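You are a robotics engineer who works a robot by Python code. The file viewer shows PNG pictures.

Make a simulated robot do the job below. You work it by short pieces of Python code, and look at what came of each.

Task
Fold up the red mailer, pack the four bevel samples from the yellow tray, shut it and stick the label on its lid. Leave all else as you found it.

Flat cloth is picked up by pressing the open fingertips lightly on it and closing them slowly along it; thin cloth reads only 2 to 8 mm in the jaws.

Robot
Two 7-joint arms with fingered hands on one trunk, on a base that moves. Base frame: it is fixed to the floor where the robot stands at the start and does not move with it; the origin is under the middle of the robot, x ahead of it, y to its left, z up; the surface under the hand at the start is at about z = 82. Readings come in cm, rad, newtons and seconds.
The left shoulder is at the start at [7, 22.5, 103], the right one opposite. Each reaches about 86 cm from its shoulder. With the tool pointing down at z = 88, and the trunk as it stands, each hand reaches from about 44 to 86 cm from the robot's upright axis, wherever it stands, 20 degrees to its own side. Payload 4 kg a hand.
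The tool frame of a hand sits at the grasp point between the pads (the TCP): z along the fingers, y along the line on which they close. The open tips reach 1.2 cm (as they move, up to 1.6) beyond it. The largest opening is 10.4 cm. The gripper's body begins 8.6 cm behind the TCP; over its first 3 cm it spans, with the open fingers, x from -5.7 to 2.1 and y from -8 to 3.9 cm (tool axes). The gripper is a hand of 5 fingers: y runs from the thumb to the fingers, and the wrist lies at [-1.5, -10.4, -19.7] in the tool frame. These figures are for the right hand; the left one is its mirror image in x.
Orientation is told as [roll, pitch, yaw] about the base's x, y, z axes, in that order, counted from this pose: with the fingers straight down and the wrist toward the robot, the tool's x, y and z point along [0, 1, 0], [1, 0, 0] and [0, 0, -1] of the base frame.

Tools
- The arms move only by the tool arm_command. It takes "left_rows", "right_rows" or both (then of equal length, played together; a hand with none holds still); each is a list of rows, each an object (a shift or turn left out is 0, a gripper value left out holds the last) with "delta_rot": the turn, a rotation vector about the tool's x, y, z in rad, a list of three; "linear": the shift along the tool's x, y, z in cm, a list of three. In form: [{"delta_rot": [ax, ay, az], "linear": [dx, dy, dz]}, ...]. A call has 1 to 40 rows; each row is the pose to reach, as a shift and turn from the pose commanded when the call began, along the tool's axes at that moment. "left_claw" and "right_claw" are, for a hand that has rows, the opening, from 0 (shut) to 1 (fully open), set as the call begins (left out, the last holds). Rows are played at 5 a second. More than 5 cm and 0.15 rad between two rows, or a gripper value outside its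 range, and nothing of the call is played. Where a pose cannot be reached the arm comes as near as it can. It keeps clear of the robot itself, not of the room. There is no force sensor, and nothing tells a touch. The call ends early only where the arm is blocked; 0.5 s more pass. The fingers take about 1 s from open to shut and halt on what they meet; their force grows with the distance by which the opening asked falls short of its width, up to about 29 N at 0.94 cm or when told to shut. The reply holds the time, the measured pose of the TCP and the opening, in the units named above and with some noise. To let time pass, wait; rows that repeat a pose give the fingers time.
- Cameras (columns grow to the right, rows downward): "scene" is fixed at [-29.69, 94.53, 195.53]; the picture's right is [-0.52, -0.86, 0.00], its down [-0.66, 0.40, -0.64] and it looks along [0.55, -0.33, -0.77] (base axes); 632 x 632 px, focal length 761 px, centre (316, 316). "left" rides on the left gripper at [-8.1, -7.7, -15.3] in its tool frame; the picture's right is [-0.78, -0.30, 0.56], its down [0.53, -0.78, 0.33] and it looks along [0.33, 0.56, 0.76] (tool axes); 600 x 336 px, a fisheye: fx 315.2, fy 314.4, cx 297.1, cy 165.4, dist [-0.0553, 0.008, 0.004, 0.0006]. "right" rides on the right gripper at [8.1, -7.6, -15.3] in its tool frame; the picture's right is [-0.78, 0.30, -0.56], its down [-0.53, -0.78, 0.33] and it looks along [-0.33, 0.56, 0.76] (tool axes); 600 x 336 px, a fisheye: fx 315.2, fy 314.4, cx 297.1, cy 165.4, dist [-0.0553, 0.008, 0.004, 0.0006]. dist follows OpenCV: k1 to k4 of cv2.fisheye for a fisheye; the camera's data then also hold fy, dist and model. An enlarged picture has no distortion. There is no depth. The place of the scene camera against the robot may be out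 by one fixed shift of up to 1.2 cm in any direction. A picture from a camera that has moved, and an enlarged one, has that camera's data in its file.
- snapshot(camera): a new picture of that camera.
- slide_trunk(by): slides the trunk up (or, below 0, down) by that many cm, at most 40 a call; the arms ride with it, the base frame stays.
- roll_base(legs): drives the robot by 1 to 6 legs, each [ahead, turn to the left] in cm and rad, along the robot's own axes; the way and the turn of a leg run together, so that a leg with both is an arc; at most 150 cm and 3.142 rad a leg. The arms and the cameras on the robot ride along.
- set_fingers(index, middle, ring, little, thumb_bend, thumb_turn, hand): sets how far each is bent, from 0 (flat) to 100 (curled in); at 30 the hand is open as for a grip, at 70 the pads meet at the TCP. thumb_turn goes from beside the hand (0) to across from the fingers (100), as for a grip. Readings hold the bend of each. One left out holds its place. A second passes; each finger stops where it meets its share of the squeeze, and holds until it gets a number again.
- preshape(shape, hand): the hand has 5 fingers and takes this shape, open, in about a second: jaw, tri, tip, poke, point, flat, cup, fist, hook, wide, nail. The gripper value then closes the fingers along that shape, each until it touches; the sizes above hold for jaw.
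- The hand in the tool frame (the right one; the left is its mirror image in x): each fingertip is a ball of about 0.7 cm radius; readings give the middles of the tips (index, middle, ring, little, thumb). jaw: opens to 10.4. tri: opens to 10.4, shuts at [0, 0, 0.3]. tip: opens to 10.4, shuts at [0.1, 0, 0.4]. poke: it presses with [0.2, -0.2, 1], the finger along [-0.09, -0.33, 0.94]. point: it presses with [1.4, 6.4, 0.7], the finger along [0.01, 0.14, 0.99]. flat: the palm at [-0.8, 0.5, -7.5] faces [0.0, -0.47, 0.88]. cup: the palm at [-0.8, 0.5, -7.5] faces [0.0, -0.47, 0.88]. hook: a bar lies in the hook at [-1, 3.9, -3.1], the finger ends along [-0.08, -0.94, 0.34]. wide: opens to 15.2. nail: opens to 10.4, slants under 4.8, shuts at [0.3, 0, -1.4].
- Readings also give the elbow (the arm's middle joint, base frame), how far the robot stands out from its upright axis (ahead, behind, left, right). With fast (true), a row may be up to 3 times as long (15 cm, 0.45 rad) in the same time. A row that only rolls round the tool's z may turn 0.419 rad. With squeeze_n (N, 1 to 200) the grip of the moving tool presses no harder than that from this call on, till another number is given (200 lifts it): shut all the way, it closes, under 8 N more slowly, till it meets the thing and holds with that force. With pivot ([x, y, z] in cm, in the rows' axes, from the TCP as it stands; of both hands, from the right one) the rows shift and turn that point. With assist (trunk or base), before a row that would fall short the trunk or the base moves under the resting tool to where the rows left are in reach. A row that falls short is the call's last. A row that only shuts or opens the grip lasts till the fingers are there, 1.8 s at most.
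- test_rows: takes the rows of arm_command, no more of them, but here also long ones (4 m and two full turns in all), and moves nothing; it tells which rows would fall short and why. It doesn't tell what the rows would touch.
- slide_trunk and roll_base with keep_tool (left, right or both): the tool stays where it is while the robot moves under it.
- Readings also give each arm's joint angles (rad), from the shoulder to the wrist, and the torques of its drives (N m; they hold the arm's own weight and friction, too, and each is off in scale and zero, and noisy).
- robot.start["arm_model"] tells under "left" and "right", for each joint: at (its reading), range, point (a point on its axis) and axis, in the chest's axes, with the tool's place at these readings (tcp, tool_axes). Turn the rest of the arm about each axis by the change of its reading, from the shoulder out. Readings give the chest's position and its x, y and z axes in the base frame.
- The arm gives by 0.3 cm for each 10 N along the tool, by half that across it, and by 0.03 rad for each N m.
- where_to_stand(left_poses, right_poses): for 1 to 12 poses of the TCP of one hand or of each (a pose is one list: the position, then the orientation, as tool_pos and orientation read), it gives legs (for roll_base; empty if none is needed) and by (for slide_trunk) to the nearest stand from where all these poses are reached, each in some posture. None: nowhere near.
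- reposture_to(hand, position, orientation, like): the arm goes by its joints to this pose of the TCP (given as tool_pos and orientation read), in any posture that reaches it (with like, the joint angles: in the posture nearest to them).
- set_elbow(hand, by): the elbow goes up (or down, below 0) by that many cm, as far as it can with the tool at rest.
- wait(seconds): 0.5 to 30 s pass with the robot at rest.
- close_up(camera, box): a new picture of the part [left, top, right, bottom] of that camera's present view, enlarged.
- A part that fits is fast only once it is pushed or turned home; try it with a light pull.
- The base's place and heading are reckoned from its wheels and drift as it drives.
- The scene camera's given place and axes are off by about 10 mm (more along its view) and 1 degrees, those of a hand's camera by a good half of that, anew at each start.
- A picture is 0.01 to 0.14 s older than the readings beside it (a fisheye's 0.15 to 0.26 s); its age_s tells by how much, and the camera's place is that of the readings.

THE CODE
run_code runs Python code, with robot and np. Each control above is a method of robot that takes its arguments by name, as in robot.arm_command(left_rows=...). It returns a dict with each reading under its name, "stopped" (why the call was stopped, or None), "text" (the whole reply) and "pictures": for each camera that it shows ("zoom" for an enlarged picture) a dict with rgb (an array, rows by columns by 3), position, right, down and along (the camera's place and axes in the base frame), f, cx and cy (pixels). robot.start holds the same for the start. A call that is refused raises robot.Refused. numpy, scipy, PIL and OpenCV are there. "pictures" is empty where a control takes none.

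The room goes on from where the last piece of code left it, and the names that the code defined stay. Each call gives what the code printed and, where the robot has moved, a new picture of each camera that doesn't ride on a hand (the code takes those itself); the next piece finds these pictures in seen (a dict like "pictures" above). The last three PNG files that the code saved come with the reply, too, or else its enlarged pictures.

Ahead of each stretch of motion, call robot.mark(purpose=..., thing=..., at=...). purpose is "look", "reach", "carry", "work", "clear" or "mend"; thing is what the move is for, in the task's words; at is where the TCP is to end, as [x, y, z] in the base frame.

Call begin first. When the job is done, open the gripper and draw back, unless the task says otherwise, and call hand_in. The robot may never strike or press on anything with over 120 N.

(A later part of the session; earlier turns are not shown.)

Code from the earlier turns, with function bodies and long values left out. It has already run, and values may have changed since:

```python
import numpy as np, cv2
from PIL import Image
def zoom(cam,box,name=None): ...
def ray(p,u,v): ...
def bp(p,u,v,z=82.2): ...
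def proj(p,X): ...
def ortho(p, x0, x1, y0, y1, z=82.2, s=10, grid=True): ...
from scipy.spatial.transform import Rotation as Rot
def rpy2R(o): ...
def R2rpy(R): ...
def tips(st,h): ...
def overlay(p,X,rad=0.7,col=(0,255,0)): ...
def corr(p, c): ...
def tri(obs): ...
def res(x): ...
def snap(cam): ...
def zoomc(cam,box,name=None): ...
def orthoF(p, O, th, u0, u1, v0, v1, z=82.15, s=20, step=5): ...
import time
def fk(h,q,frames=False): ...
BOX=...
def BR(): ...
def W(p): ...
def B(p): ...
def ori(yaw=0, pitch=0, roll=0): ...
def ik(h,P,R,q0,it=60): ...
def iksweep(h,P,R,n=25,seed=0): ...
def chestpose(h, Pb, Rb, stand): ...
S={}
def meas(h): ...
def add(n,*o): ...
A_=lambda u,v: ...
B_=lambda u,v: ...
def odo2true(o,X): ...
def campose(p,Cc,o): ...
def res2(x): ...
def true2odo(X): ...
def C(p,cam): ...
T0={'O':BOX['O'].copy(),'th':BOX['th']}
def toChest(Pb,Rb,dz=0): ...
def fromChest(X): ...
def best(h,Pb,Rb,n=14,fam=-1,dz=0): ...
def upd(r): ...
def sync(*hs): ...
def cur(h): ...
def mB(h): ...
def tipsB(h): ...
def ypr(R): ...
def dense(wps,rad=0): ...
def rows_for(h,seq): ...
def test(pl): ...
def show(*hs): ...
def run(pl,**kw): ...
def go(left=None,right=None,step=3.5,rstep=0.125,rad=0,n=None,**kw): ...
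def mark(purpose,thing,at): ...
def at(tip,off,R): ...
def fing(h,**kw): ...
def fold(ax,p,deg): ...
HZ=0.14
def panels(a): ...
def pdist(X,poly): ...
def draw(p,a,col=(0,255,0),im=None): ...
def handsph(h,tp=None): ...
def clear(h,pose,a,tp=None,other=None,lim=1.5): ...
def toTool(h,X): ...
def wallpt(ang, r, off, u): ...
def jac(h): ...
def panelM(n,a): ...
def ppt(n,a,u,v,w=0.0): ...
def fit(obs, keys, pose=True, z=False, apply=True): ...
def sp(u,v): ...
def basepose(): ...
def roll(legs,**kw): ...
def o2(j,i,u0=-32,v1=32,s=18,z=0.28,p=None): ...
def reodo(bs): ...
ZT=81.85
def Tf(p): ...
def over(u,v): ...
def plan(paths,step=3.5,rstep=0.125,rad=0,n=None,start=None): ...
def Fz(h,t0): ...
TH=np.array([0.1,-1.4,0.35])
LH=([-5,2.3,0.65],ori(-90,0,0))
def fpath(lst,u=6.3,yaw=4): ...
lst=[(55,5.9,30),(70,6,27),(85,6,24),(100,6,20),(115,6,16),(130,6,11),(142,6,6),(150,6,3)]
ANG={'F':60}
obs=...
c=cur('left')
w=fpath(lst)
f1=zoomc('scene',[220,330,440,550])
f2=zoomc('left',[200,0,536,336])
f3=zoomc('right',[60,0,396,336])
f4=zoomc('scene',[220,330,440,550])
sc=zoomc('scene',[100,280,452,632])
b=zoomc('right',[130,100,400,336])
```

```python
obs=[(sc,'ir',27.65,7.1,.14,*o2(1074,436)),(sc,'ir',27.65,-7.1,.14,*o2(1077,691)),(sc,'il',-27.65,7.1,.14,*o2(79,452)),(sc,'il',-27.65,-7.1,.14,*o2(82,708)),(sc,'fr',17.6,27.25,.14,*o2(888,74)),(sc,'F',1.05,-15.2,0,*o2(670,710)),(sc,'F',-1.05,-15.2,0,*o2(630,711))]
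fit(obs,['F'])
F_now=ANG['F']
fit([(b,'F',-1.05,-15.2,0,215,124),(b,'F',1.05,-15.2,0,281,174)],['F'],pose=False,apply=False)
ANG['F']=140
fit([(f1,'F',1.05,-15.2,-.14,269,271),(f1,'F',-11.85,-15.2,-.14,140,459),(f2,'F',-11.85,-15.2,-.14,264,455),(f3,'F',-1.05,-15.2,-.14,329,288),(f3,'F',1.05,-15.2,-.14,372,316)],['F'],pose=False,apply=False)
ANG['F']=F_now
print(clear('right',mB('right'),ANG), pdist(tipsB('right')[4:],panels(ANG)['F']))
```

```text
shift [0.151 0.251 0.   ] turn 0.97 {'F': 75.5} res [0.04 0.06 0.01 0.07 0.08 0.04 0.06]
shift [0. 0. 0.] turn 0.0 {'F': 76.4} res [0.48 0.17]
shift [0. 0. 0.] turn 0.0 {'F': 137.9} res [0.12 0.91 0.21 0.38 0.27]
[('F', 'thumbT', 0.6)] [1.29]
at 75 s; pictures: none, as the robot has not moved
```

```python
mark('work','overfold the front wall of the red mailer',[6,-1,3])
w=fpath([(90,6,19),(105,6,17),(120,6,14),(135,6,9),(150,6.1,4),(160,6.3,2),(167,6.4,2)])
go(right=w,step=1.4); show(); print(S['right_fingertips'][4])
f1=zoomc('scene',[220,330,440,550]); Image.fromarray(np.hstack([f1['rgb'],draw(f1,{'F':155})])).save('a.png')
f2=zoomc('left',[200,0,536,336]); f3=zoomc('right',[60,0,396,336]); Image.fromarray(np.hstack([draw(f2,{'F':155}),draw(f3,{'F':155})])).save('b.png')
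t=tipsB('right')[4]; print(np.degrees(np.arctan2(t[2]-HZ,-(t[1]+7.65)))+np.degrees(np.arcsin(1.0/np.hypot(t[2]-HZ,t[1]+7.65))))
t=np.array([6.42,-4.08,4.27]); print(np.degrees(np.arctan2(t[2]-HZ,-(t[1]+7.65)))+np.degrees(np.arcsin(1.0/np.hypot(t[2]-HZ,t[1]+7.65))))
```

```text
left TCP [-4.86  2.02  1.3 ] ypr [-90.7   1.    1. ] err [ 0.25 -0.12  0.65] [ 1.  -1.   0.3] open 9.24 bend [30.0, 30.0, 30.0, 30.0, 38.0, 98.0]
   q [0.719, 0.356, -0.628, 1.14, 1.208, -1.258, -1.065] tau [9.0, 2.1, 0.66, 2.49, -0.24, -1.39, 0.13] elbow [-32. -22.  20.]
   tips [[1.09, 1.29, 1.17], [1.13, 3.17, 1.04], [1.16, 4.8, 1.38], [0.87, 6.16, 3.34], [-10.29, 2.18, 0.99]]
right TCP [ 5.95 -0.69  4.51] ypr [3.9 1.4 0.4] err [-0.35 -0.46  1.65] [-0.7  0.4 -0.1] open 10.57 bend [8.0, 8.0, 8.0, 8.0, 0.0, 100.0]
   q [0.887, 0.276, -1.201, 1.459, 0.436, -1.14, 0.834] tau [5.96, 4.43, -0.51, -5.36, -1.35, 0.09, -0.29] elbow [ 30. -34.  23.]
   tips [[4.41, 7.96, 6.22], [6.39, 8.82, 5.54], [8.51, 8.36, 6.16], [10.58, 6.71, 7.73], [6.35, -3.65, 4.06]]
[-0.2, -2.99, 0.38]
145.89650215066666
141.3954157443612
at 79 s; pictures: scene, a.png, b.png
```

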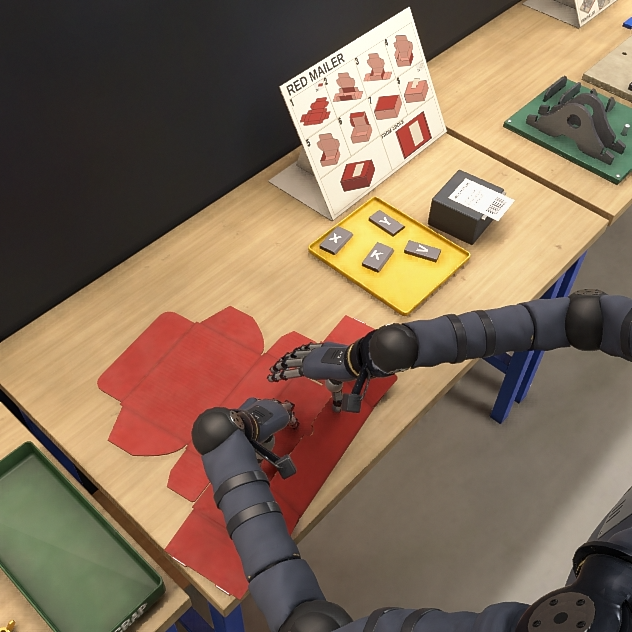

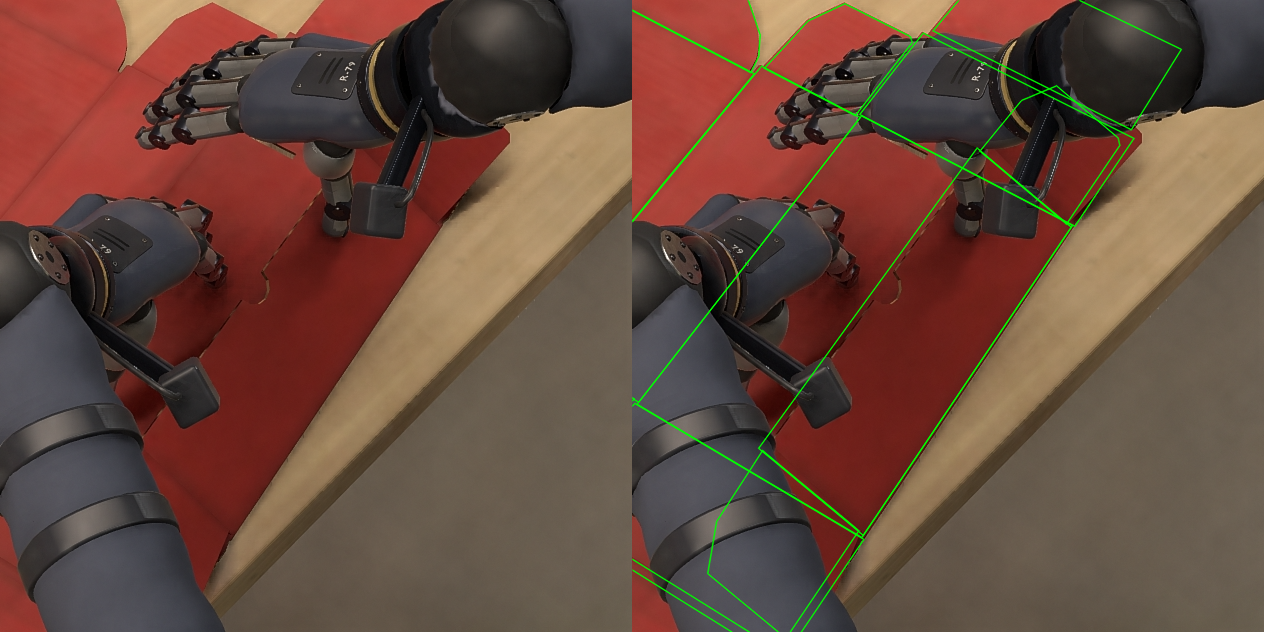

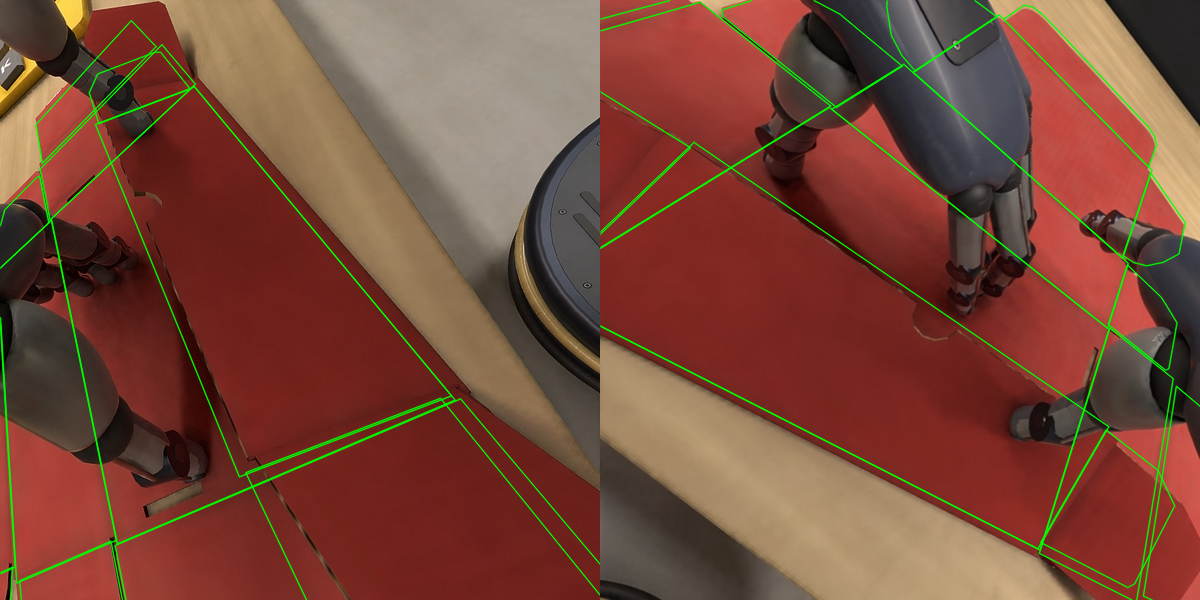

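```python
mark('clear','front wall of the red mailer',[6,-9,6])
go(right=fpath([(145,6,5),(130,6,10),(115,6,14),(95,6,18),(72,6,22)]),step=2)
show(); print(S['right_fingertips'][4])
sc=zoomc('scene',[100,280,452,632])
Image.fromarray(orthoF(sc,BOX['O'],BOX['th'],-32,32,-20,32,z=ZT+0.28,s=18)).save('c.png')
a=snap('left');b=snap('right')
Image.fromarray(np.vstack([draw(a,{'F':80}),draw(b,{'F':80})])).save('b.png')
```

```text
left TCP [-4.87  1.95  1.46] ypr [-91.1   1.3   0.2] err [ 0.24 -0.18  0.81] [ 0.1 -1.3 -0.2] open 9.17 bend [30.0, 30.0, 30.0, 30.0, 38.0, 97.0]
   q [0.717, 0.36, -0.627, 1.152, 1.218, -1.271, -1.065] tau [10.37, 2.9, 1.32, 1.26, -1.55, 0.51, -0.11] elbow [-32. -22.  21.]
   tips [[1.08, 1.18, 1.37], [1.07, 2.97, 1.25], [1.17, 4.68, 1.53], [0.89, 6.09, 3.47], [-10.6, 2.08, 1.29]]
right TCP [ 6.3  -9.23  6.26] ypr [ 3.7 22.2  0. ] err [-0.02 -0.04 -0.16] [ 0.2  0.  -0.3] open 8.63 bend [8.0, 8.0, 8.0, 8.0, 89.0, 100.0]
   q [0.621, 0.517, -1.257, 1.969, -0.159, -1.124, 1.159] tau [12.87, 0.11, 5.26, 4.32, -0.81, 0.44, -0.03] elbow [ 35. -43.  19.]
   tips [[4.85, -1.74, 10.95], [6.83, -0.7, 10.59], [8.95, -1.36, 10.97], [11.03, -3.45, 11.81], [6.17, -10.1, 5.5]]
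[0.19, -1.09, 0.38]
at 84 s; pictures: scene, c.png, b.png
```

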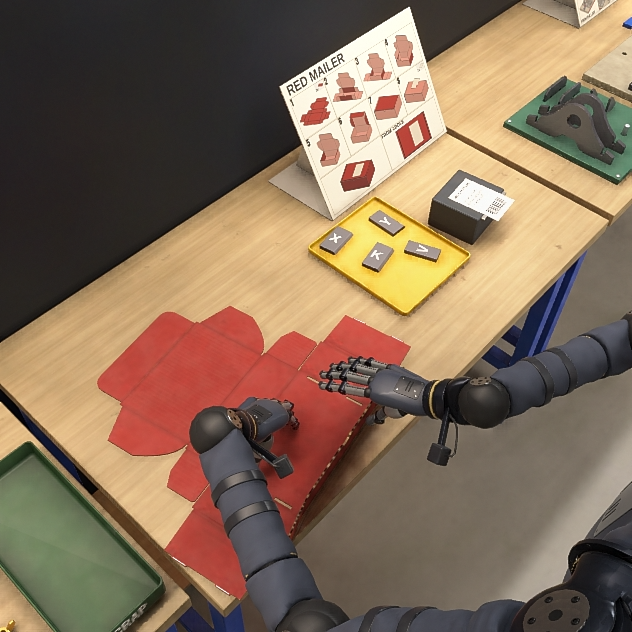

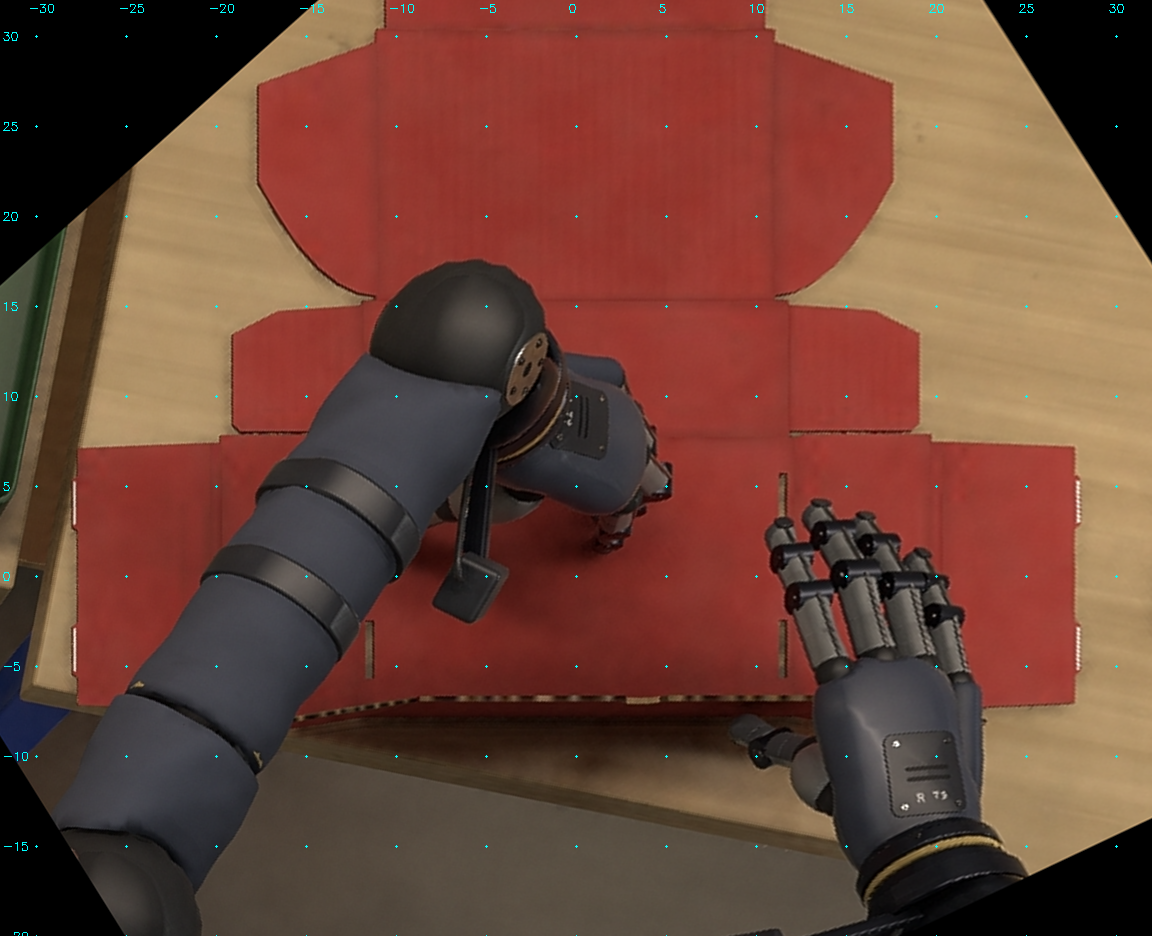

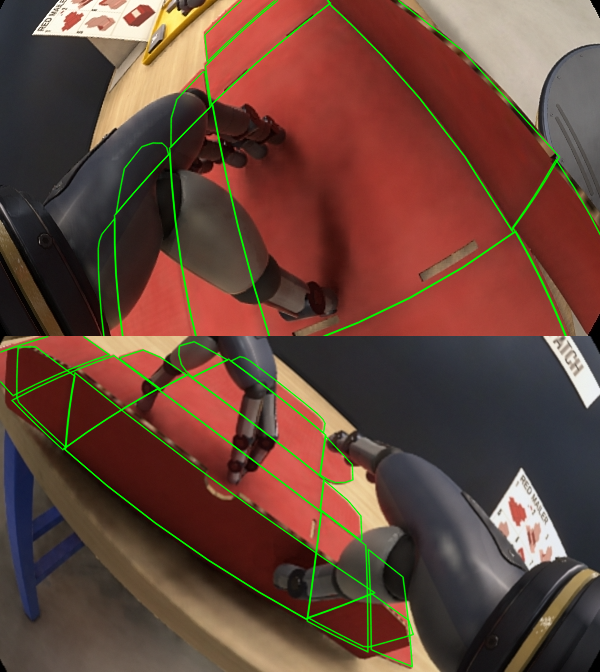

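```python
obs=[(sc,'ir',27.65,7.1,.14,*o2(1074,447)),(sc,'ir',27.65,-7.1,.14,*o2(1074,703)),(sc,'il',-27.65,7.1,.14,*o2(78,449)),(sc,'il',-27.65,-7.1,.14,*o2(78,704)),(sc,'fr',17.6,27.25,.14,*o2(892,83)),(sc,'F',1.05,-15.2,0,*o2(665,698)),(sc,'F',-1.05,-15.2,0,*o2(626,698))]
fit(obs,['F']); ANG['fel']=-8;ANG['fer']=-8
print('robot',B(S['chest position']),'box in table frame',Tf([0,0,0]),np.degrees(BOX['th']-T0['th']),[over(u,-7.65) for u in(-12,0,12)])
# heights of things around (table frame boxes: u0,u1,v0,v1,h)
OBST=[(-48,-32.3,-6.5,31,4.5),(-90,-52,-8,30,10),(32.3,55.8,2.5,30.5,2.6),(56.5,70,0,19,9),(42,86,30,52,40)]
def toT(X):
    t=T0['th']; return (W(X)-T0['O'])@np.array([[np.sin(t),-np.cos(t),0],[np.cos(t),np.sin(t),0],[0,0,1]]).T
def envd(X):
    Xt=toT(X); d=np.where((Xt[:,2]<0)&(Xt[:,1]>-13.38),Xt[:,2],np.hypot(np.maximum(Xt[:,2],0),np.maximum(-13.38+0.017*Xt[:,0]-Xt[:,1],0)))
    for u0,u1,v0,v1,h in OBST:
        q=np.c_[np.maximum(u0-Xt[:,0],Xt[:,0]-u1),np.maximum(v0-Xt[:,1],Xt[:,1]-v1),Xt[:,2]-h]
        d=np.minimum(d,np.linalg.norm(np.maximum(q,0),axis=1)+np.minimum(q.max(1),0))
    return d
def shoulder(h,shift=(0,0,0)): return fromChest(np.array([7,22.5 if h=='left' else -22.5,0])+shift)
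print(shoulder('left'),shoulder('right'),shoulder('left',(12,0,0)),shoulder('right',(12,0,0)))
def sdist(X,poly,sign):
    # distance, negative if on the wrong (inner) side within the panel's outline
    d=pdist(X,poly); return d
FLAT=[[1.1,9.3,-2.3],[-1.07,10.2,-1.6],[-3.2,9.4,-2.3],[-5.2,7.5,-3.6],[4.2,3.0,-4.0]]
JAW=[[0.57,5.81,0.29],[-1.12,5.88,0.36],[-2.8,5.9,0],[-4.26,5.68,-1.89],[-0.05,-5.89,0.19]]
from scipy.optimize import minimize
def search(h,tp,tipi,target,a,normal,sh,other=None,seeds=None,skip=(),dmax=60):
    nm,c,r=handsph(h,tp);sg=np.array([1 if h=='right' else -1,1,1]);off=np.array(tp[tipi])*sg
    far=np.linalg.norm(c-off,axis=1);PP=panels(a);Y=None
    if other is not None:
        n2,c2,r2=handsph('left' if h=='right' else 'right',other[1]);Y=other[0][0]+c2@other[0][1].T
    want=np.minimum(0.15*far,1.5)
    def cost(x,det=False):
        R=ori(*x);X=target+(c-off)@R.T;D={n:pdist(X,p)-r for n,p in PP.items() if n not in skip};D['env']=envd(X)-r
        if Y is not None: D['other']=(np.linalg.norm(X[:,None]-Y[None],axis=2)-r2).min(1)-r-1
        w=target+R@(np.array([-1.5,-10.4,-19.7])*sg-off);dw=np.linalg.norm(w-sh)
        side=((X-target)@normal)[far<9]
        J=sum((np.maximum(want-d,0)**2).sum() for d in D.values())+max(dw-dmax,0)**2*0.3+(np.maximum(-side,0)**2).sum()*0.3+0.002*dw
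        if det: return round(J,2),round(dw,1),{n:(nm[d.argmin()],round(float(d.min()),1)) for n,d in D.items() if (d<want-0.3).any()}
        return J
    out=[]
    for s0 in seeds:
        o=minimize(cost,s0,method='Nelder-Mead',options={'xatol':1,'fatol':0.01,'maxfev':120,'initial_simplex':np.array(s0)+np.r_[np.zeros((1,3)),np.eye(3)*20]});out.append((o.fun,o.x,cost(o.x,True)))
    return sorted(out,key=lambda t:t[0])
def kpt(K,u,r,off=0.9):
    a=np.radians(K);return np.array([u,7.65+r*np.cos(a)+off*np.sin(a),HZ+r*np.sin(a)-off*np.cos(a)]),np.array([0,np.sin(a),-np.cos(a)])
Rhold=(([2,-8.3,1.2],ori(0,0,0)),JAW)
t0=time.time()
for tp,nme in((FLAT,'flat'),):
  for K in(45,60,90,115,140):
    tg,nn=kpt(K,-10,7.5)
    o=search('left',tp,0,tg,{**ANG,'K':K},nn,shoulder('left',(12,0,0)),other=Rhold,seeds=[[-90,15,0],[-120,0,-40],[-100,20,-70]],skip=('ir','or','fer','ker','fr'))
    for t in o[:2]: print(nme,K,t[1].round(0),t[2])
print(time.time()-t0)
```

```text
shift [-0.01   0.029  0.   ] turn 0.1 {'F': 82.3} res [0.04 0.04 0.03 0.02 0.07 0.04 0.02]
robot [ -7.018 -58.457  43.08 ] box in table frame [-0.443 -1.83   0.   ] 12.257897105911049 [-1.71, -4.05, -6.4]
[-27.252 -46.383  43.102] [ 16.495 -56.92   43.093] [-24.443 -34.718  43.132] [ 19.304 -45.254  43.123]
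flat 45 [-76.  19. -21.] (np.float64(23.08), np.float64(57.7), {'K': ('indexT', -0.2), 'L': ('indexT', -0.4), 'kel': ('indexT', 0.2), 'fl': ('index', -0.9), 'env': ('wrist', 1.1)})
flat 45 [-79.  14. -36.] (np.float64(24.14), np.float64(61.9), {'L': ('indexT', -0.2), 'kel': ('indexT', 0.6), 'fl': ('index', -0.9), 'env': ('palm', 0.5)})
flat 60 [-106.   27.   13.] (np.float64(8.66), np.float64(63.3), {'L': ('indexT', -0.2), 'kel': ('thumbT', 0.3), 'fl': ('index', -0.4)})
flat 60 [-93.  13. -31.] (np.float64(10.19), np.float64(63.8), {'kel': ('thumbT', 0.9), 'fl': ('indexT', 0.1)})
flat 90 [-118.   -4.    4.] (np.float64(0.11), np.float64(55.6), {})
flat 90 [-118.   -2.    5.] (np.float64(0.11), np.float64(55.9), {})
flat 115 [-129.  -39.   14.] (np.float64(0.08), np.float64(42.1), {})
flat 115 [-132.  -42.   11.] (np.float64(0.09), np.float64(42.8), {})
flat 140 [-137.  -56.   33.] (np.float64(0.06), np.float64(31.2), {})
flat 140 [-137.  -55.   34.] (np.float64(0.06), np.float64(31.2), {})
5.397887706756592
at 84 s; pictures: none, as the robot has not moved
```

```python
def fw(u,r,F=None):
    F=ANG['F'] if F is None else F
    return wallpt(F,r,0,u),ori(0,90-F,0)
Pp=fw(-3,5.0)
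Lw=[(cur('left')[0]+[0,0,5],ori(-90,0,0)),([-18,2,11],ori(-89,8,0)),([-34,2,13],ori(-88,15,0))]
Rw=[(cur('right')[0]+[-1,0,2.5],ori(3,16,0)),(Pp[0]+[2,-0.3,2],Pp[1]),Pp]
pl=plan({'left':Lw,'right':Rw},step=3.5,rad=2)
print(len(pl['left']),test(pl))
for p,q in zip(pl['right'],pl['left']): print(clear('right',p,ANG,tp=JAW,other=(q,None),lim=1),clear('left',q,ANG,lim=1))
```

```text
12 every row is in reach
left fingertips at the last pose, as now bent (base frame): [[17.0, 87.2, 95.9], [18.5, 88.1, 95.7], [20.0, 88.9, 96.1], [20.9, 90.4, 97.9], [11.8, 97.1, 93.1]]
right fingertips at the last pose, as now bent (base frame): [[27.3, 65.3, 89.4], [29.0, 63.8, 88.9], [29.3, 61.7, 89.4], [28.6, 59.1, 90.8], [19.2, 60.1, 86.3]]
[] [('base', 'middleT', 0.5), ('table', 'middleT', 0.8)]
[] []
[] []
[] []
[] []
[] []
[] []
[] []
[] []
[] []
[] []
[] []
at 86 s; pictures: scene
```

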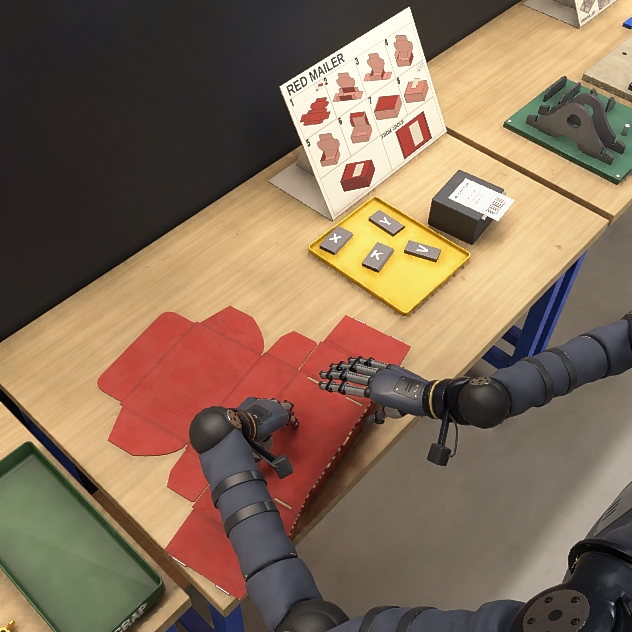

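```python
mark('reach','front wall of the red mailer',Pp[0])
run(pl,right_claw=0.8)
roll([[15,0]],keep_tool='right')
upd(robot.preshape(shape='flat',hand='left'))
sync(); show(); print(S['left_fingertips'],S['right_fingertips'])
a=snap('left');b=snap('right')
Image.fromarray(np.vstack([draw(a,ANG),draw(b,ANG)])).save('b.png')
```

```text
[-25.3    40.71    0.254] [-10.96   44.23    0.255]
left TCP [-30.49  16.78  12.89] ypr [-88.2  15.2  -0.2] err [0. 0. 0.] [0. 0. 0.] open 0.0 bend [2.0, 2.0, 2.0, 6.0, 33.0, 19.0]
   q [0.543, 0.873, -0.161, 1.161, 1.744, -1.623, -1.415] tau [12.66, 9.63, 5.22, 4.34, 1.16, 0.12, 0.08] elbow [-45. -13.  26.]
   tips [[-22.02, 15.79, 17.23], [-21.01, 18.17, 17.19], [-21.85, 20.28, 17.49], [-24.6, 22.34, 17.85], [-26.51, 12.15, 18.6]]
right TCP [-2.8  -8.22  4.73] ypr [-0.1  7.7  0.2] err [0. 0. 0.] [0. 0. 0.] open 8.34 bend [38.0, 38.0, 37.0, 38.0, 38.0, 98.0]
   q [0.525, 0.188, -1.475, 2.072, -0.206, -1.689, 1.246] tau [8.96, -3.52, 3.64, 4.84, -0.78, 0.26, 0.02] elbow [ 28. -27.  15.]
   tips [[-3.43, -3.34, 4.95], [-1.66, -3.36, 4.98], [-0.11, -3.27, 5.29], [1.49, -3.46, 6.94], [-2.8, -13.12, 3.83]]
[[-1.27, 9.28, -1.97], [1.07, 10.32, -1.65], [3.21, 9.65, -2.15], [5.35, 7.16, -3.21], [-4.77, 5.2, -4.49]] [[0.64, 4.87, 0.44], [-1.13, 4.85, 0.4], [-2.68, 4.99, 0.1], [-4.28, 5.03, -1.56], [-0.02, -4.97, 0.23]]
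at 94 s; pictures: scene, b.png
```

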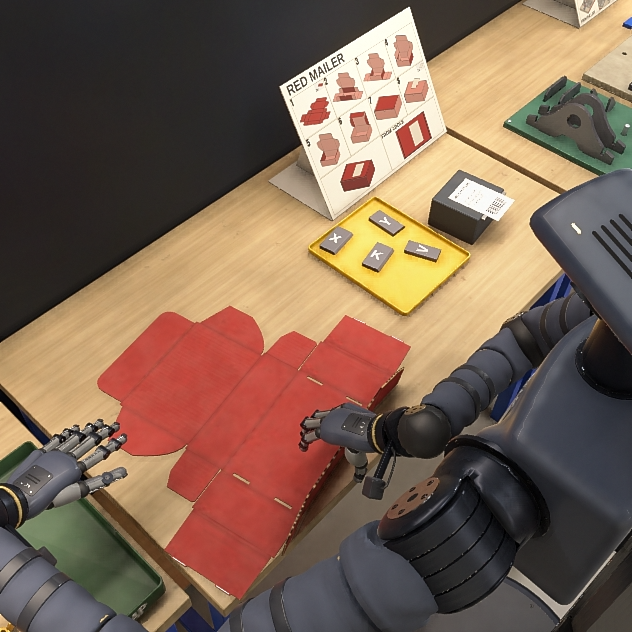

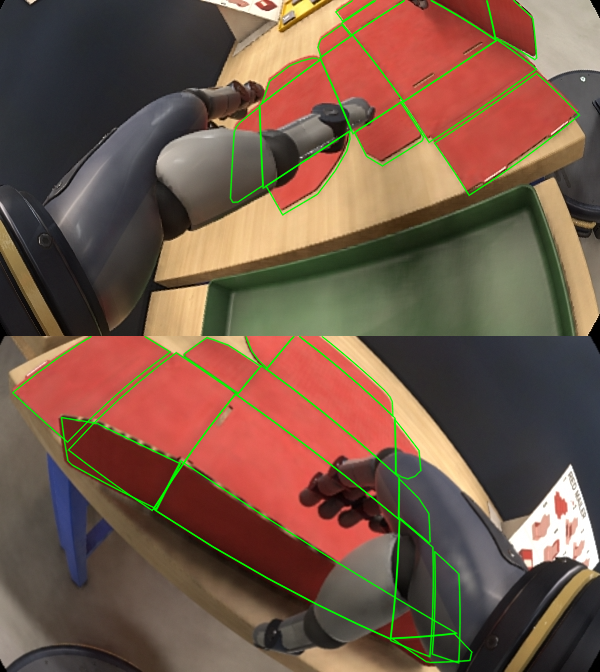

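```python
za=zoomc('left',[260,0,600,240]); zb=zoomc('right',[0,0,336,336])
Image.fromarray(draw(za,ANG)).resize((1200,1200),Image.BICUBIC).save('a.png'); Image.fromarray(draw(zb,ANG)).resize((1200,1200),Image.BICUBIC).save('b.png')
```

```text
at 94 s; pictures: a.png, b.png
```

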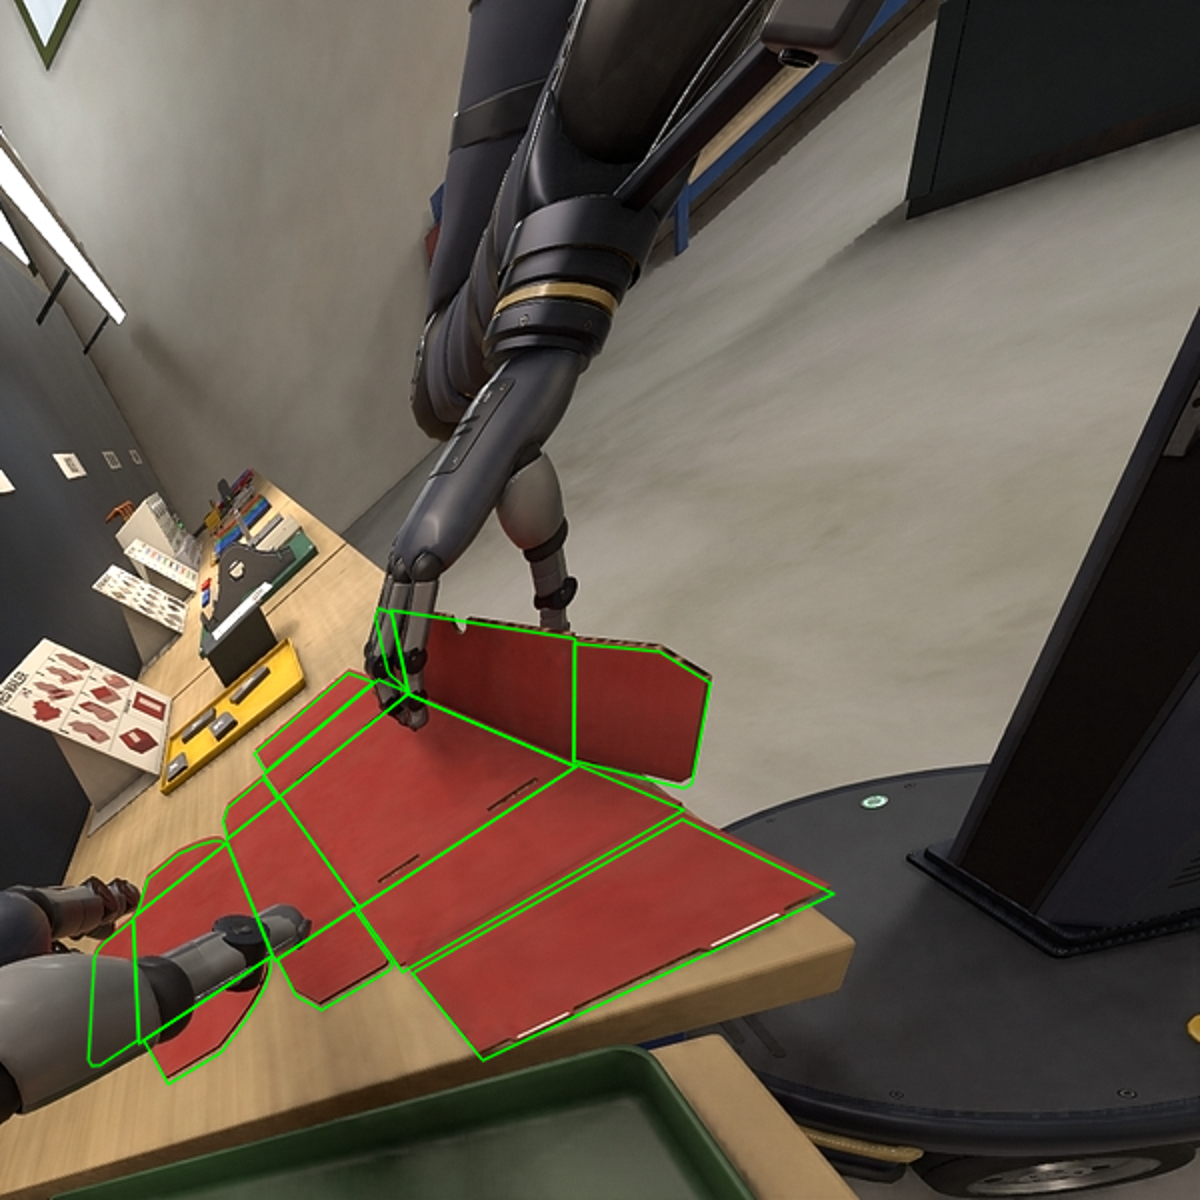

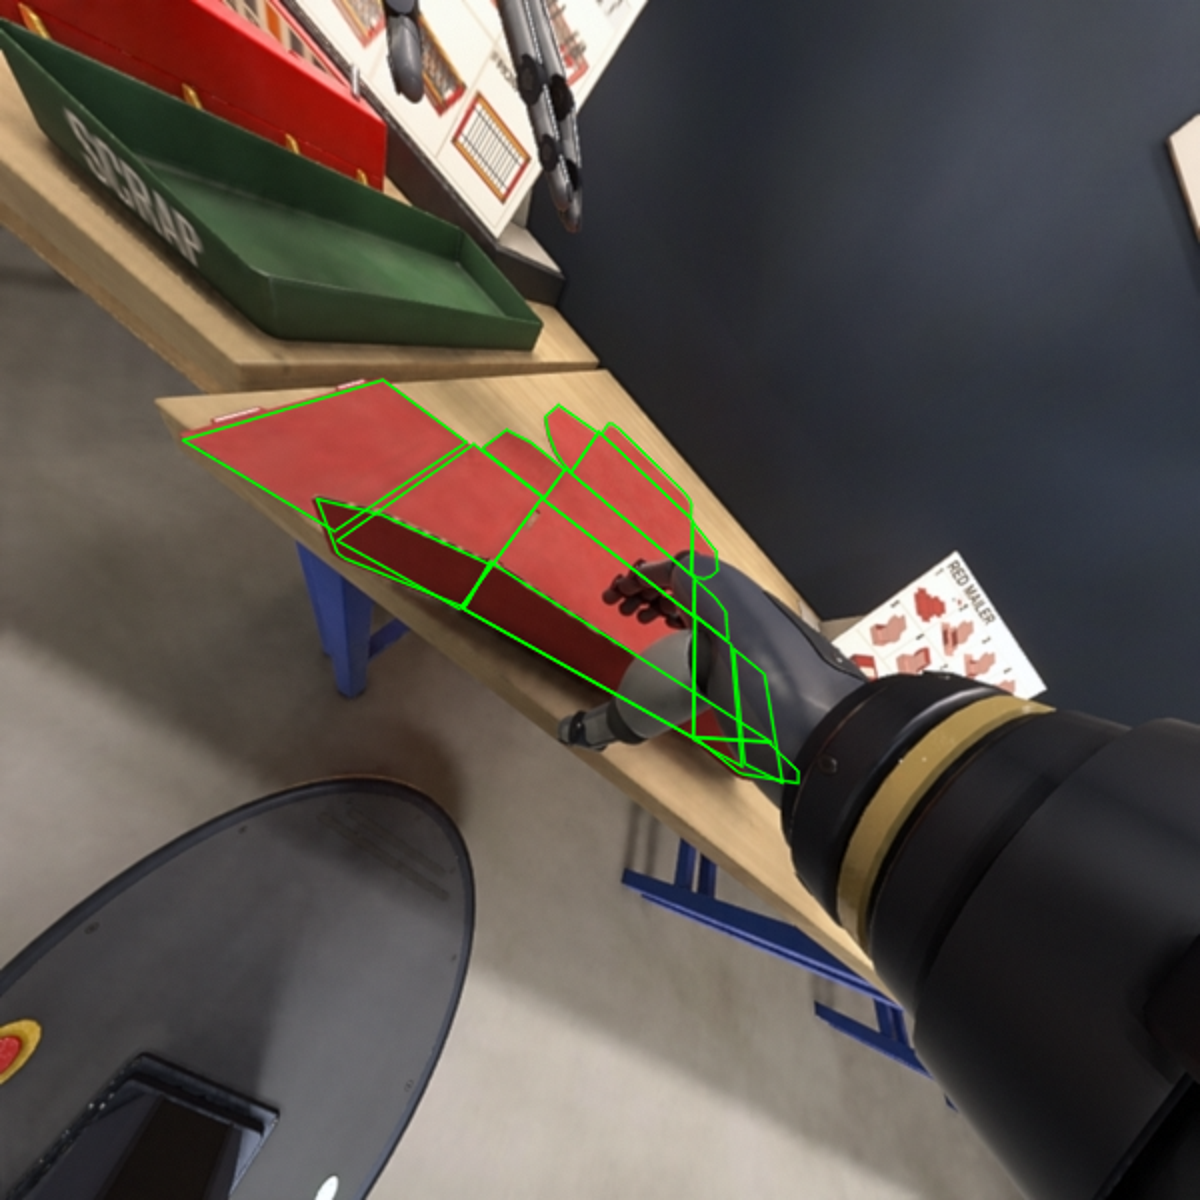

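```python
def rotabout(pose,p0,ax,deg):
    Q=Rot.from_rotvec(np.array(ax,float)/np.linalg.norm(ax)*np.radians(deg)).as_matrix(); p0=np.array(p0,float)
    return p0+Q@(pose[0]-p0),Q@pose[1]
mark('reach','front wall of the red mailer',Pp[0])
go(right=[Pp],n=1,right_claw=0.0,squeeze_n=20)
print(S['right_opening'],S['right_fingertips'],S['right_bend'])
tilt=[rotabout(Pp,[27.7,7.1,0],[-0.51,0.86,0],d) for d in(3,6,9,12)]
pl=plan({'right':tilt},step=1.5); print(test(pl))
show('right')
Image.fromarray(draw(zoomc('left',[300,0,600,200]),ANG)).save('a.png')
```

```text
6.8 [[0.62, 3.91, 0.43], [-1.08, 4.05, 0.37], [-2.72, 4.41, 0.11], [-4.24, 4.06, -1.13], [0.05, -4.15, 0.36]] [45.0, 44.0, 43.0, 46.0, 43.0, 99.0]
every row is in reach
right fingertips at the last pose, as now bent (base frame): [[24.8, 61.9, 93.8], [25.7, 60.5, 93.5], [26.7, 59.2, 93.5], [27.1, 57.4, 94.5], [18.2, 57.8, 93.5]]
right TCP [-3.09 -8.25  5.01] ypr [-0.1  7.7  0.2] err [-0.09  0.07 -0.08] [ 0.   0.2 -0.1] open 6.8 bend [45.0, 44.0, 43.0, 46.0, 43.0, 99.0]
   q [0.525, 0.18, -1.473, 2.075, -0.208, -1.702, 1.243] tau [8.76, -2.86, 4.21, 5.02, -0.81, 0.39, 0.04] elbow [ 28. -27.  15.]
   tips [[-3.7, -4.32, 5.11], [-2.0, -4.19, 5.19], [-0.36, -3.87, 5.49], [1.16, -4.39, 6.66], [-3.15, -12.31, 4.09]]
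at 96 s; pictures: scene, a.png
```

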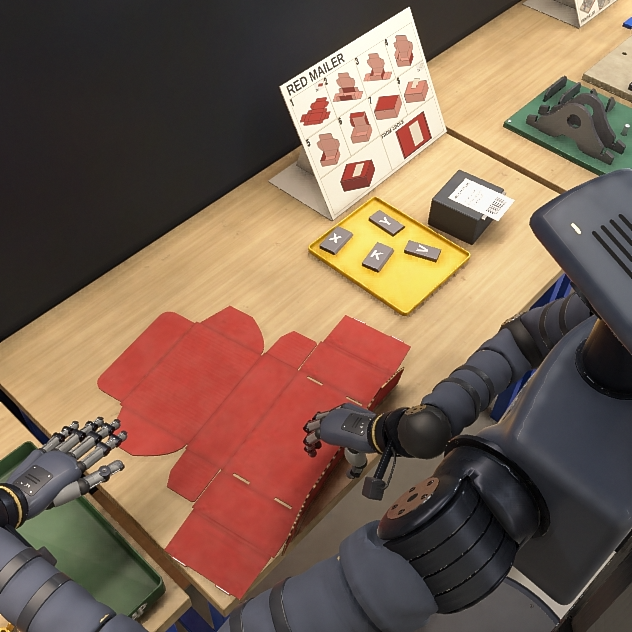

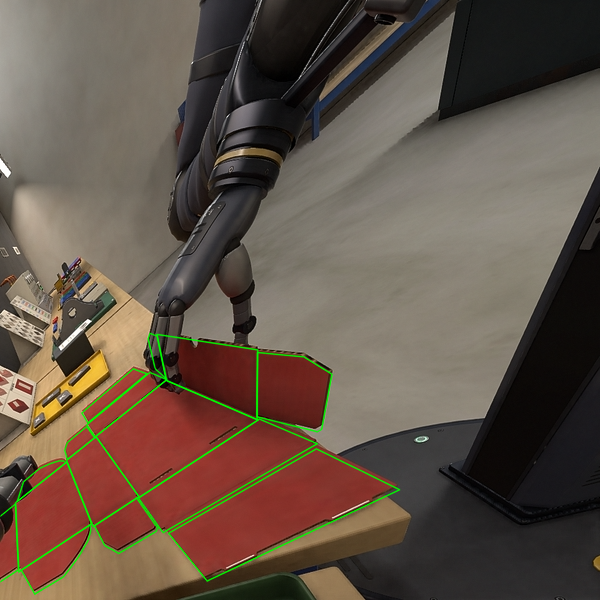

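```python
upd(robot.wait(seconds=1.0)); show('right'); print(S['right_fingertips'],S['left_fingertips'])
Image.fromarray(zoomc('right',[150,60,426,336])['rgb']).save('a.png')
```

```text
right TCP [-3.06 -8.23  5.  ] ypr [-0.3  7.7  0.2] err [-0.06  0.09 -0.09] [ 0.   0.2 -0.3] open 0.02 bend [71.0, 71.0, 72.0, 72.0, 68.0, 100.0]
   q [0.525, 0.18, -1.473, 2.075, -0.208, -1.702, 1.243] tau [8.14, -4.16, 3.95, 5.5, -0.75, 0.25, 0.03] elbow [ 28. -27.  15.]
   tips [[-4.23, -7.96, 4.66], [-1.8, -8.13, 4.65], [-0.34, -8.08, 4.95], [1.09, -8.21, 6.22], [-3.3, -9.29, 4.54]]
[[1.17, 0.22, 0.38], [-1.26, 0.06, 0.36], [-2.72, 0.16, 0.06], [-4.15, 0.21, -1.22], [0.23, -1.11, 0.31]] [[-1.1, 9.59, -2.36], [0.99, 10.6, -1.95], [3.23, 9.83, -2.31], [5.49, 7.55, -3.56], [-4.02, 5.6, -4.72]]
at 98 s; pictures: scene, a.png
```

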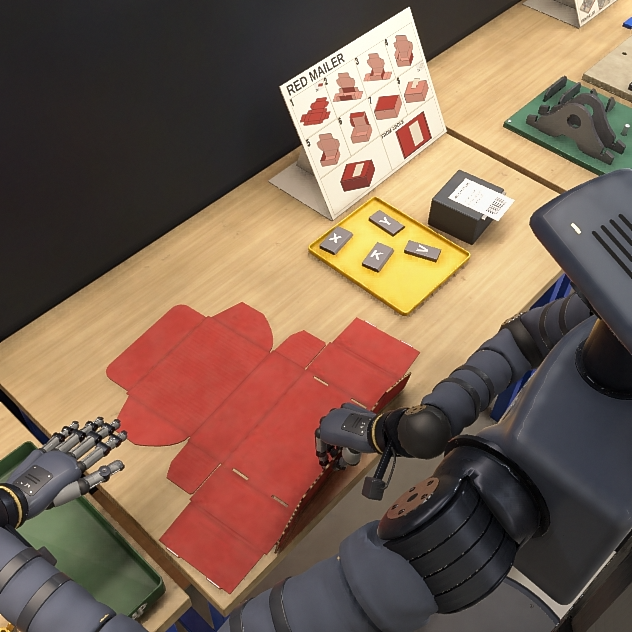

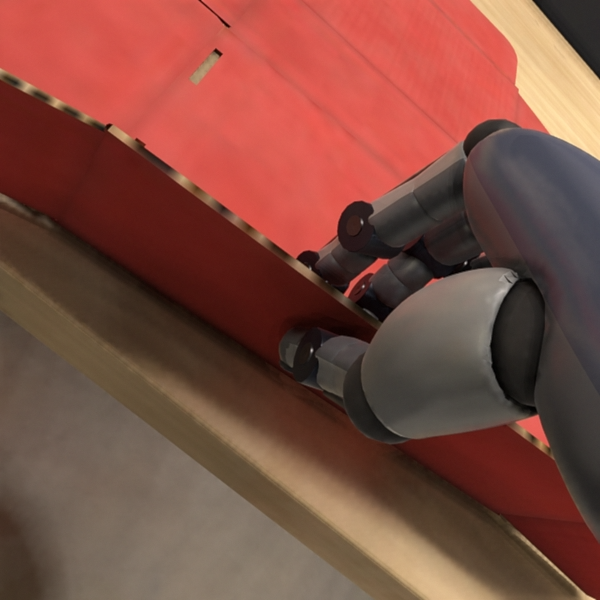

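```python
def corners(p,z=0.28,s=18,u0=-32,u1=32,v0=-20,v1=42):
    im=orthoF(p,BOX['O'],BOX['th'],u0,u1,v0,v1,z=ZT+z,s=s); return im
def redmask(rgb):
    f=rgb.astype(float)+1; return ((f[...,0]/f[...,1]>1.75)&(f[...,0]/f[...,2]>1.75)&(f[...,0]>35))
def snapcorner(p,X,win=14):
    # nearest sharp convex corner of the red region
    uv=proj(p,X)[0]; m=redmask(p['rgb']).astype(np.float32)
    b=cv2.blur(m,(9,9)); sc_=np.where(m>0,b,9.)
    u,v=int(uv[0]),int(uv[1]); w=sc_[max(v-win,0):v+win,max(u-win,0):u+win]; i,j=np.unravel_index(w.argmin(),w.shape)
    return max(u-win,0)+j,max(v-win,0)+i
sc=zoomc('scene',[100,280,452,632])
Image.fromarray(orthoF(sc,BOX['O'],BOX['th'],-32,32,-20,32,z=ZT+0.28,s=18)).save('c.png')
```

```text
at 98 s; pictures: c.png
```

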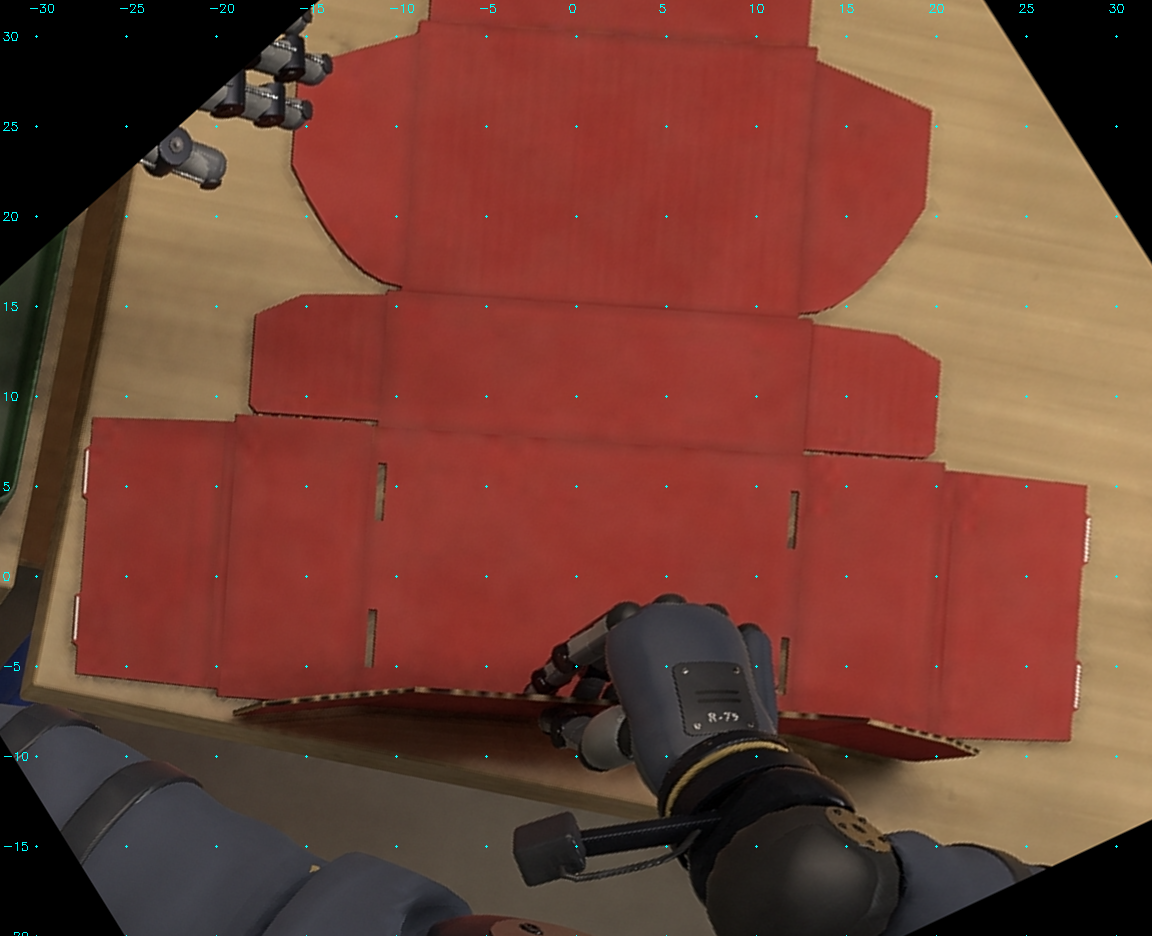

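```python
obs=[(sc,'ir',27.65,7.1,.14,*o2(1087,486)),(sc,'ir',27.65,-7.1,.14,*o2(1070,741)),(sc,'il',-27.65,7.1,.14,*o2(92,418)),(sc,'il',-27.65,-7.1,.14,*o2(76,673)),(sc,'fr',17.6,27.25,.14,*o2(931,110)),(sc,'F',-11.85,-15.2,0,*o2(415,689)),(sc,'F',11.85,-15.2,0,*o2(868,719)),(sc,'fel',-19.05,-13.45,0,*o2(235,714)),(sc,'fer',19.05,-13.45,0,*o2(978,751))]
fit(obs,['F','fel','fer']); show()
FLAT=(np.array(S['left_fingertips'])*[-1,1,1]).tolist(); LI=np.array(S['left_fingertips'][0])
Rhold=(([-3.5,-8.0,1.2],ori(0,0,0)),JAW)
KP=[(15,-10,10.5,(-88,20,0)),(30,-10,10,(-88,20,0)),(45,-10,9.5,(-94,22,5)),(60,-10,9,(-106,20,8)),(75,-9.5,8.3,(-116,10,5)),(90,-9,7.5,(-122,0,4)),(105,-8.5,7,(-124,-6,4)),(120,-8.5,7,(-124,-12,5)),(140,-8.5,7,(-124,-16,5))]
sg=np.array([-1,1,1])
for K,u,r_,o in KP:
    p=at(kpt(K,u,r_)[0],LI,ori(*o)); nm,c,r=handsph('left'); X=p[0]+c@p[1].T; e=envd(X)-r
    bb=best('left',*p,n=3)
    print(K,p[0].round(1),clear('left',p,{**ANG,'K':K},other=Rhold,lim=1),nm[e.argmin()],e.min().round(1),[(round(b_[0],2),b_[1].round(1)) for b_ in bb[:1]])
print(clear('right',Rhold[0],{**ANG,'K':130},tp=JAW,lim=2))
```

```text
shift [ 0.134 -0.169  0.   ] turn -4.0 {'F': 80.5, 'fel': -11.2, 'fer': -6.8} res [0.15 0.19 0.1  0.2  0.14 0.33 0.25 1.24 0.14]
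left TCP [-31.72  14.79  12.89] ypr [-84.1  15.4  -0.2] err [0.   0.01 0.  ] [ 0.  -0.1  0.1] open 0.0 bend [0.0, 0.0, 0.0, 0.0, 70.0, 0.0]
   q [0.543, 0.873, -0.161, 1.159, 1.744, -1.623, -1.415] tau [12.12, 9.81, 5.15, 4.36, 1.13, 0.11, 0.08] elbow [-44. -16.  26.]
   tips [[-23.03, 14.59, 17.71], [-22.17, 16.78, 17.57], [-23.23, 18.93, 17.71], [-25.98, 20.92, 18.31], [-27.18, 11.24, 18.94]]
right TCP [-2.61 -8.26  5.  ] ypr [3.7 7.7 0.2] err [-0.07  0.09 -0.09] [-0.   0.2 -0.3] open 0.02 bend [71.0, 71.0, 72.0, 72.0, 68.0, 100.0]
   q [0.525, 0.18, -1.473, 2.075, -0.208, -1.702, 1.243] tau [8.14, -4.16, 3.95, 5.5, -0.75, 0.25, 0.03] elbow [ 30. -24.  15.]
   tips [[-3.8, -8.06, 4.66], [-1.36, -8.07, 4.65], [0.09, -7.91, 4.95], [1.53, -7.94, 6.22], [-2.77, -9.33, 4.54]]
15 [-18.2  18.8  -3.5] [('L', 'indexT', -0.6), ('kel', 'thumbT', 0.1), ('fl', 'middle', -1.1)] wrist -0.9 [(np.float64(0.51), array([ 0.7,  0.5, -0.4,  0.5,  1.7, -1.4, -1.8]))]
30 [-18.2  17.6  -1.1] [('L', 'indexT', -0.5), ('kel', 'thumbT', 0.7), ('fl', 'middle', -1.2)] wrist 1.5 [(np.float64(0.69), array([ 0.7,  0.6, -0.6,  0.8,  1.9, -1.3, -1.7]))]
45 [-17.9  17.2   0.6] [('L', 'indexT', -0.4), ('kel', 'thumbT', 0.7), ('fl', 'index', -1.0)] wrist 2.9 [(np.float64(0.64), array([ 0.7,  0.6, -0.6,  0.8,  1.9, -1.4, -1.8]))]
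60 [-17.4  17.    2.2] [('K', 'indexT', 0.9), ('L', 'indexT', -0.1), ('kel', 'thumbT', 0.8), ('fl', 'index', -0.3)] wrist 5.1 [(np.float64(0.49), array([ 0.8,  0.6, -0.7,  0.8,  1.9, -1.5, -1.9]))]
75 [-17.   15.9   4. ] [('K', 'indexT', 0.3), ('L', 'indexT', 0.1), ('fl', 'thumbT', -0.4)] middleT 7.2 [(np.float64(0.42), array([ 0.9,  0.6, -0.8,  0.9,  1.7, -1.6, -1.8]))]
90 [-16.5  14.7   5.4] [('K', 'indexT', 0.1), ('L', 'indexT', 0.1), ('fl', 'thumbT', -0.4)] middleT 6.7 [(np.float64(0.41), array([ 0.8,  0.7, -0.8,  1.1,  1.6, -1.6, -1.7]))]
105 [-15.9  13.2   5.9] [('K', 'indexT', 0.1), ('L', 'indexT', 0.2), ('fl', 'thumbT', 0.2)] middleT 6.1 [(np.float64(0.43), array([ 0.8,  0.7, -0.8,  1.3,  1.5, -1.6, -1.6]))]
120 [-16.1  11.4   6.4] [('K', 'indexT', 0.1), ('L', 'indexT', 0.2), ('fl', 'thumbT', 0.9)] middleT 5.5 [(np.float64(0.46), array([ 0.8,  0.7, -0.8,  1.5,  1.4, -1.5, -1.5]))]
140 [-16.1   9.3   5.8] [('K', 'indexT', 0.1), ('L', 'indexT', 0.2)] middleT 4.1 [(np.float64(0.47), array([ 0.7,  0.8, -0.8,  1.6,  1.3, -1.5, -1.4]))]
[('base', 'middleT', -0.1), ('F', 'thumb', 1.2), ('table', 'middleT', 0.1)]
at 98 s; pictures: none, as the robot has not moved
```

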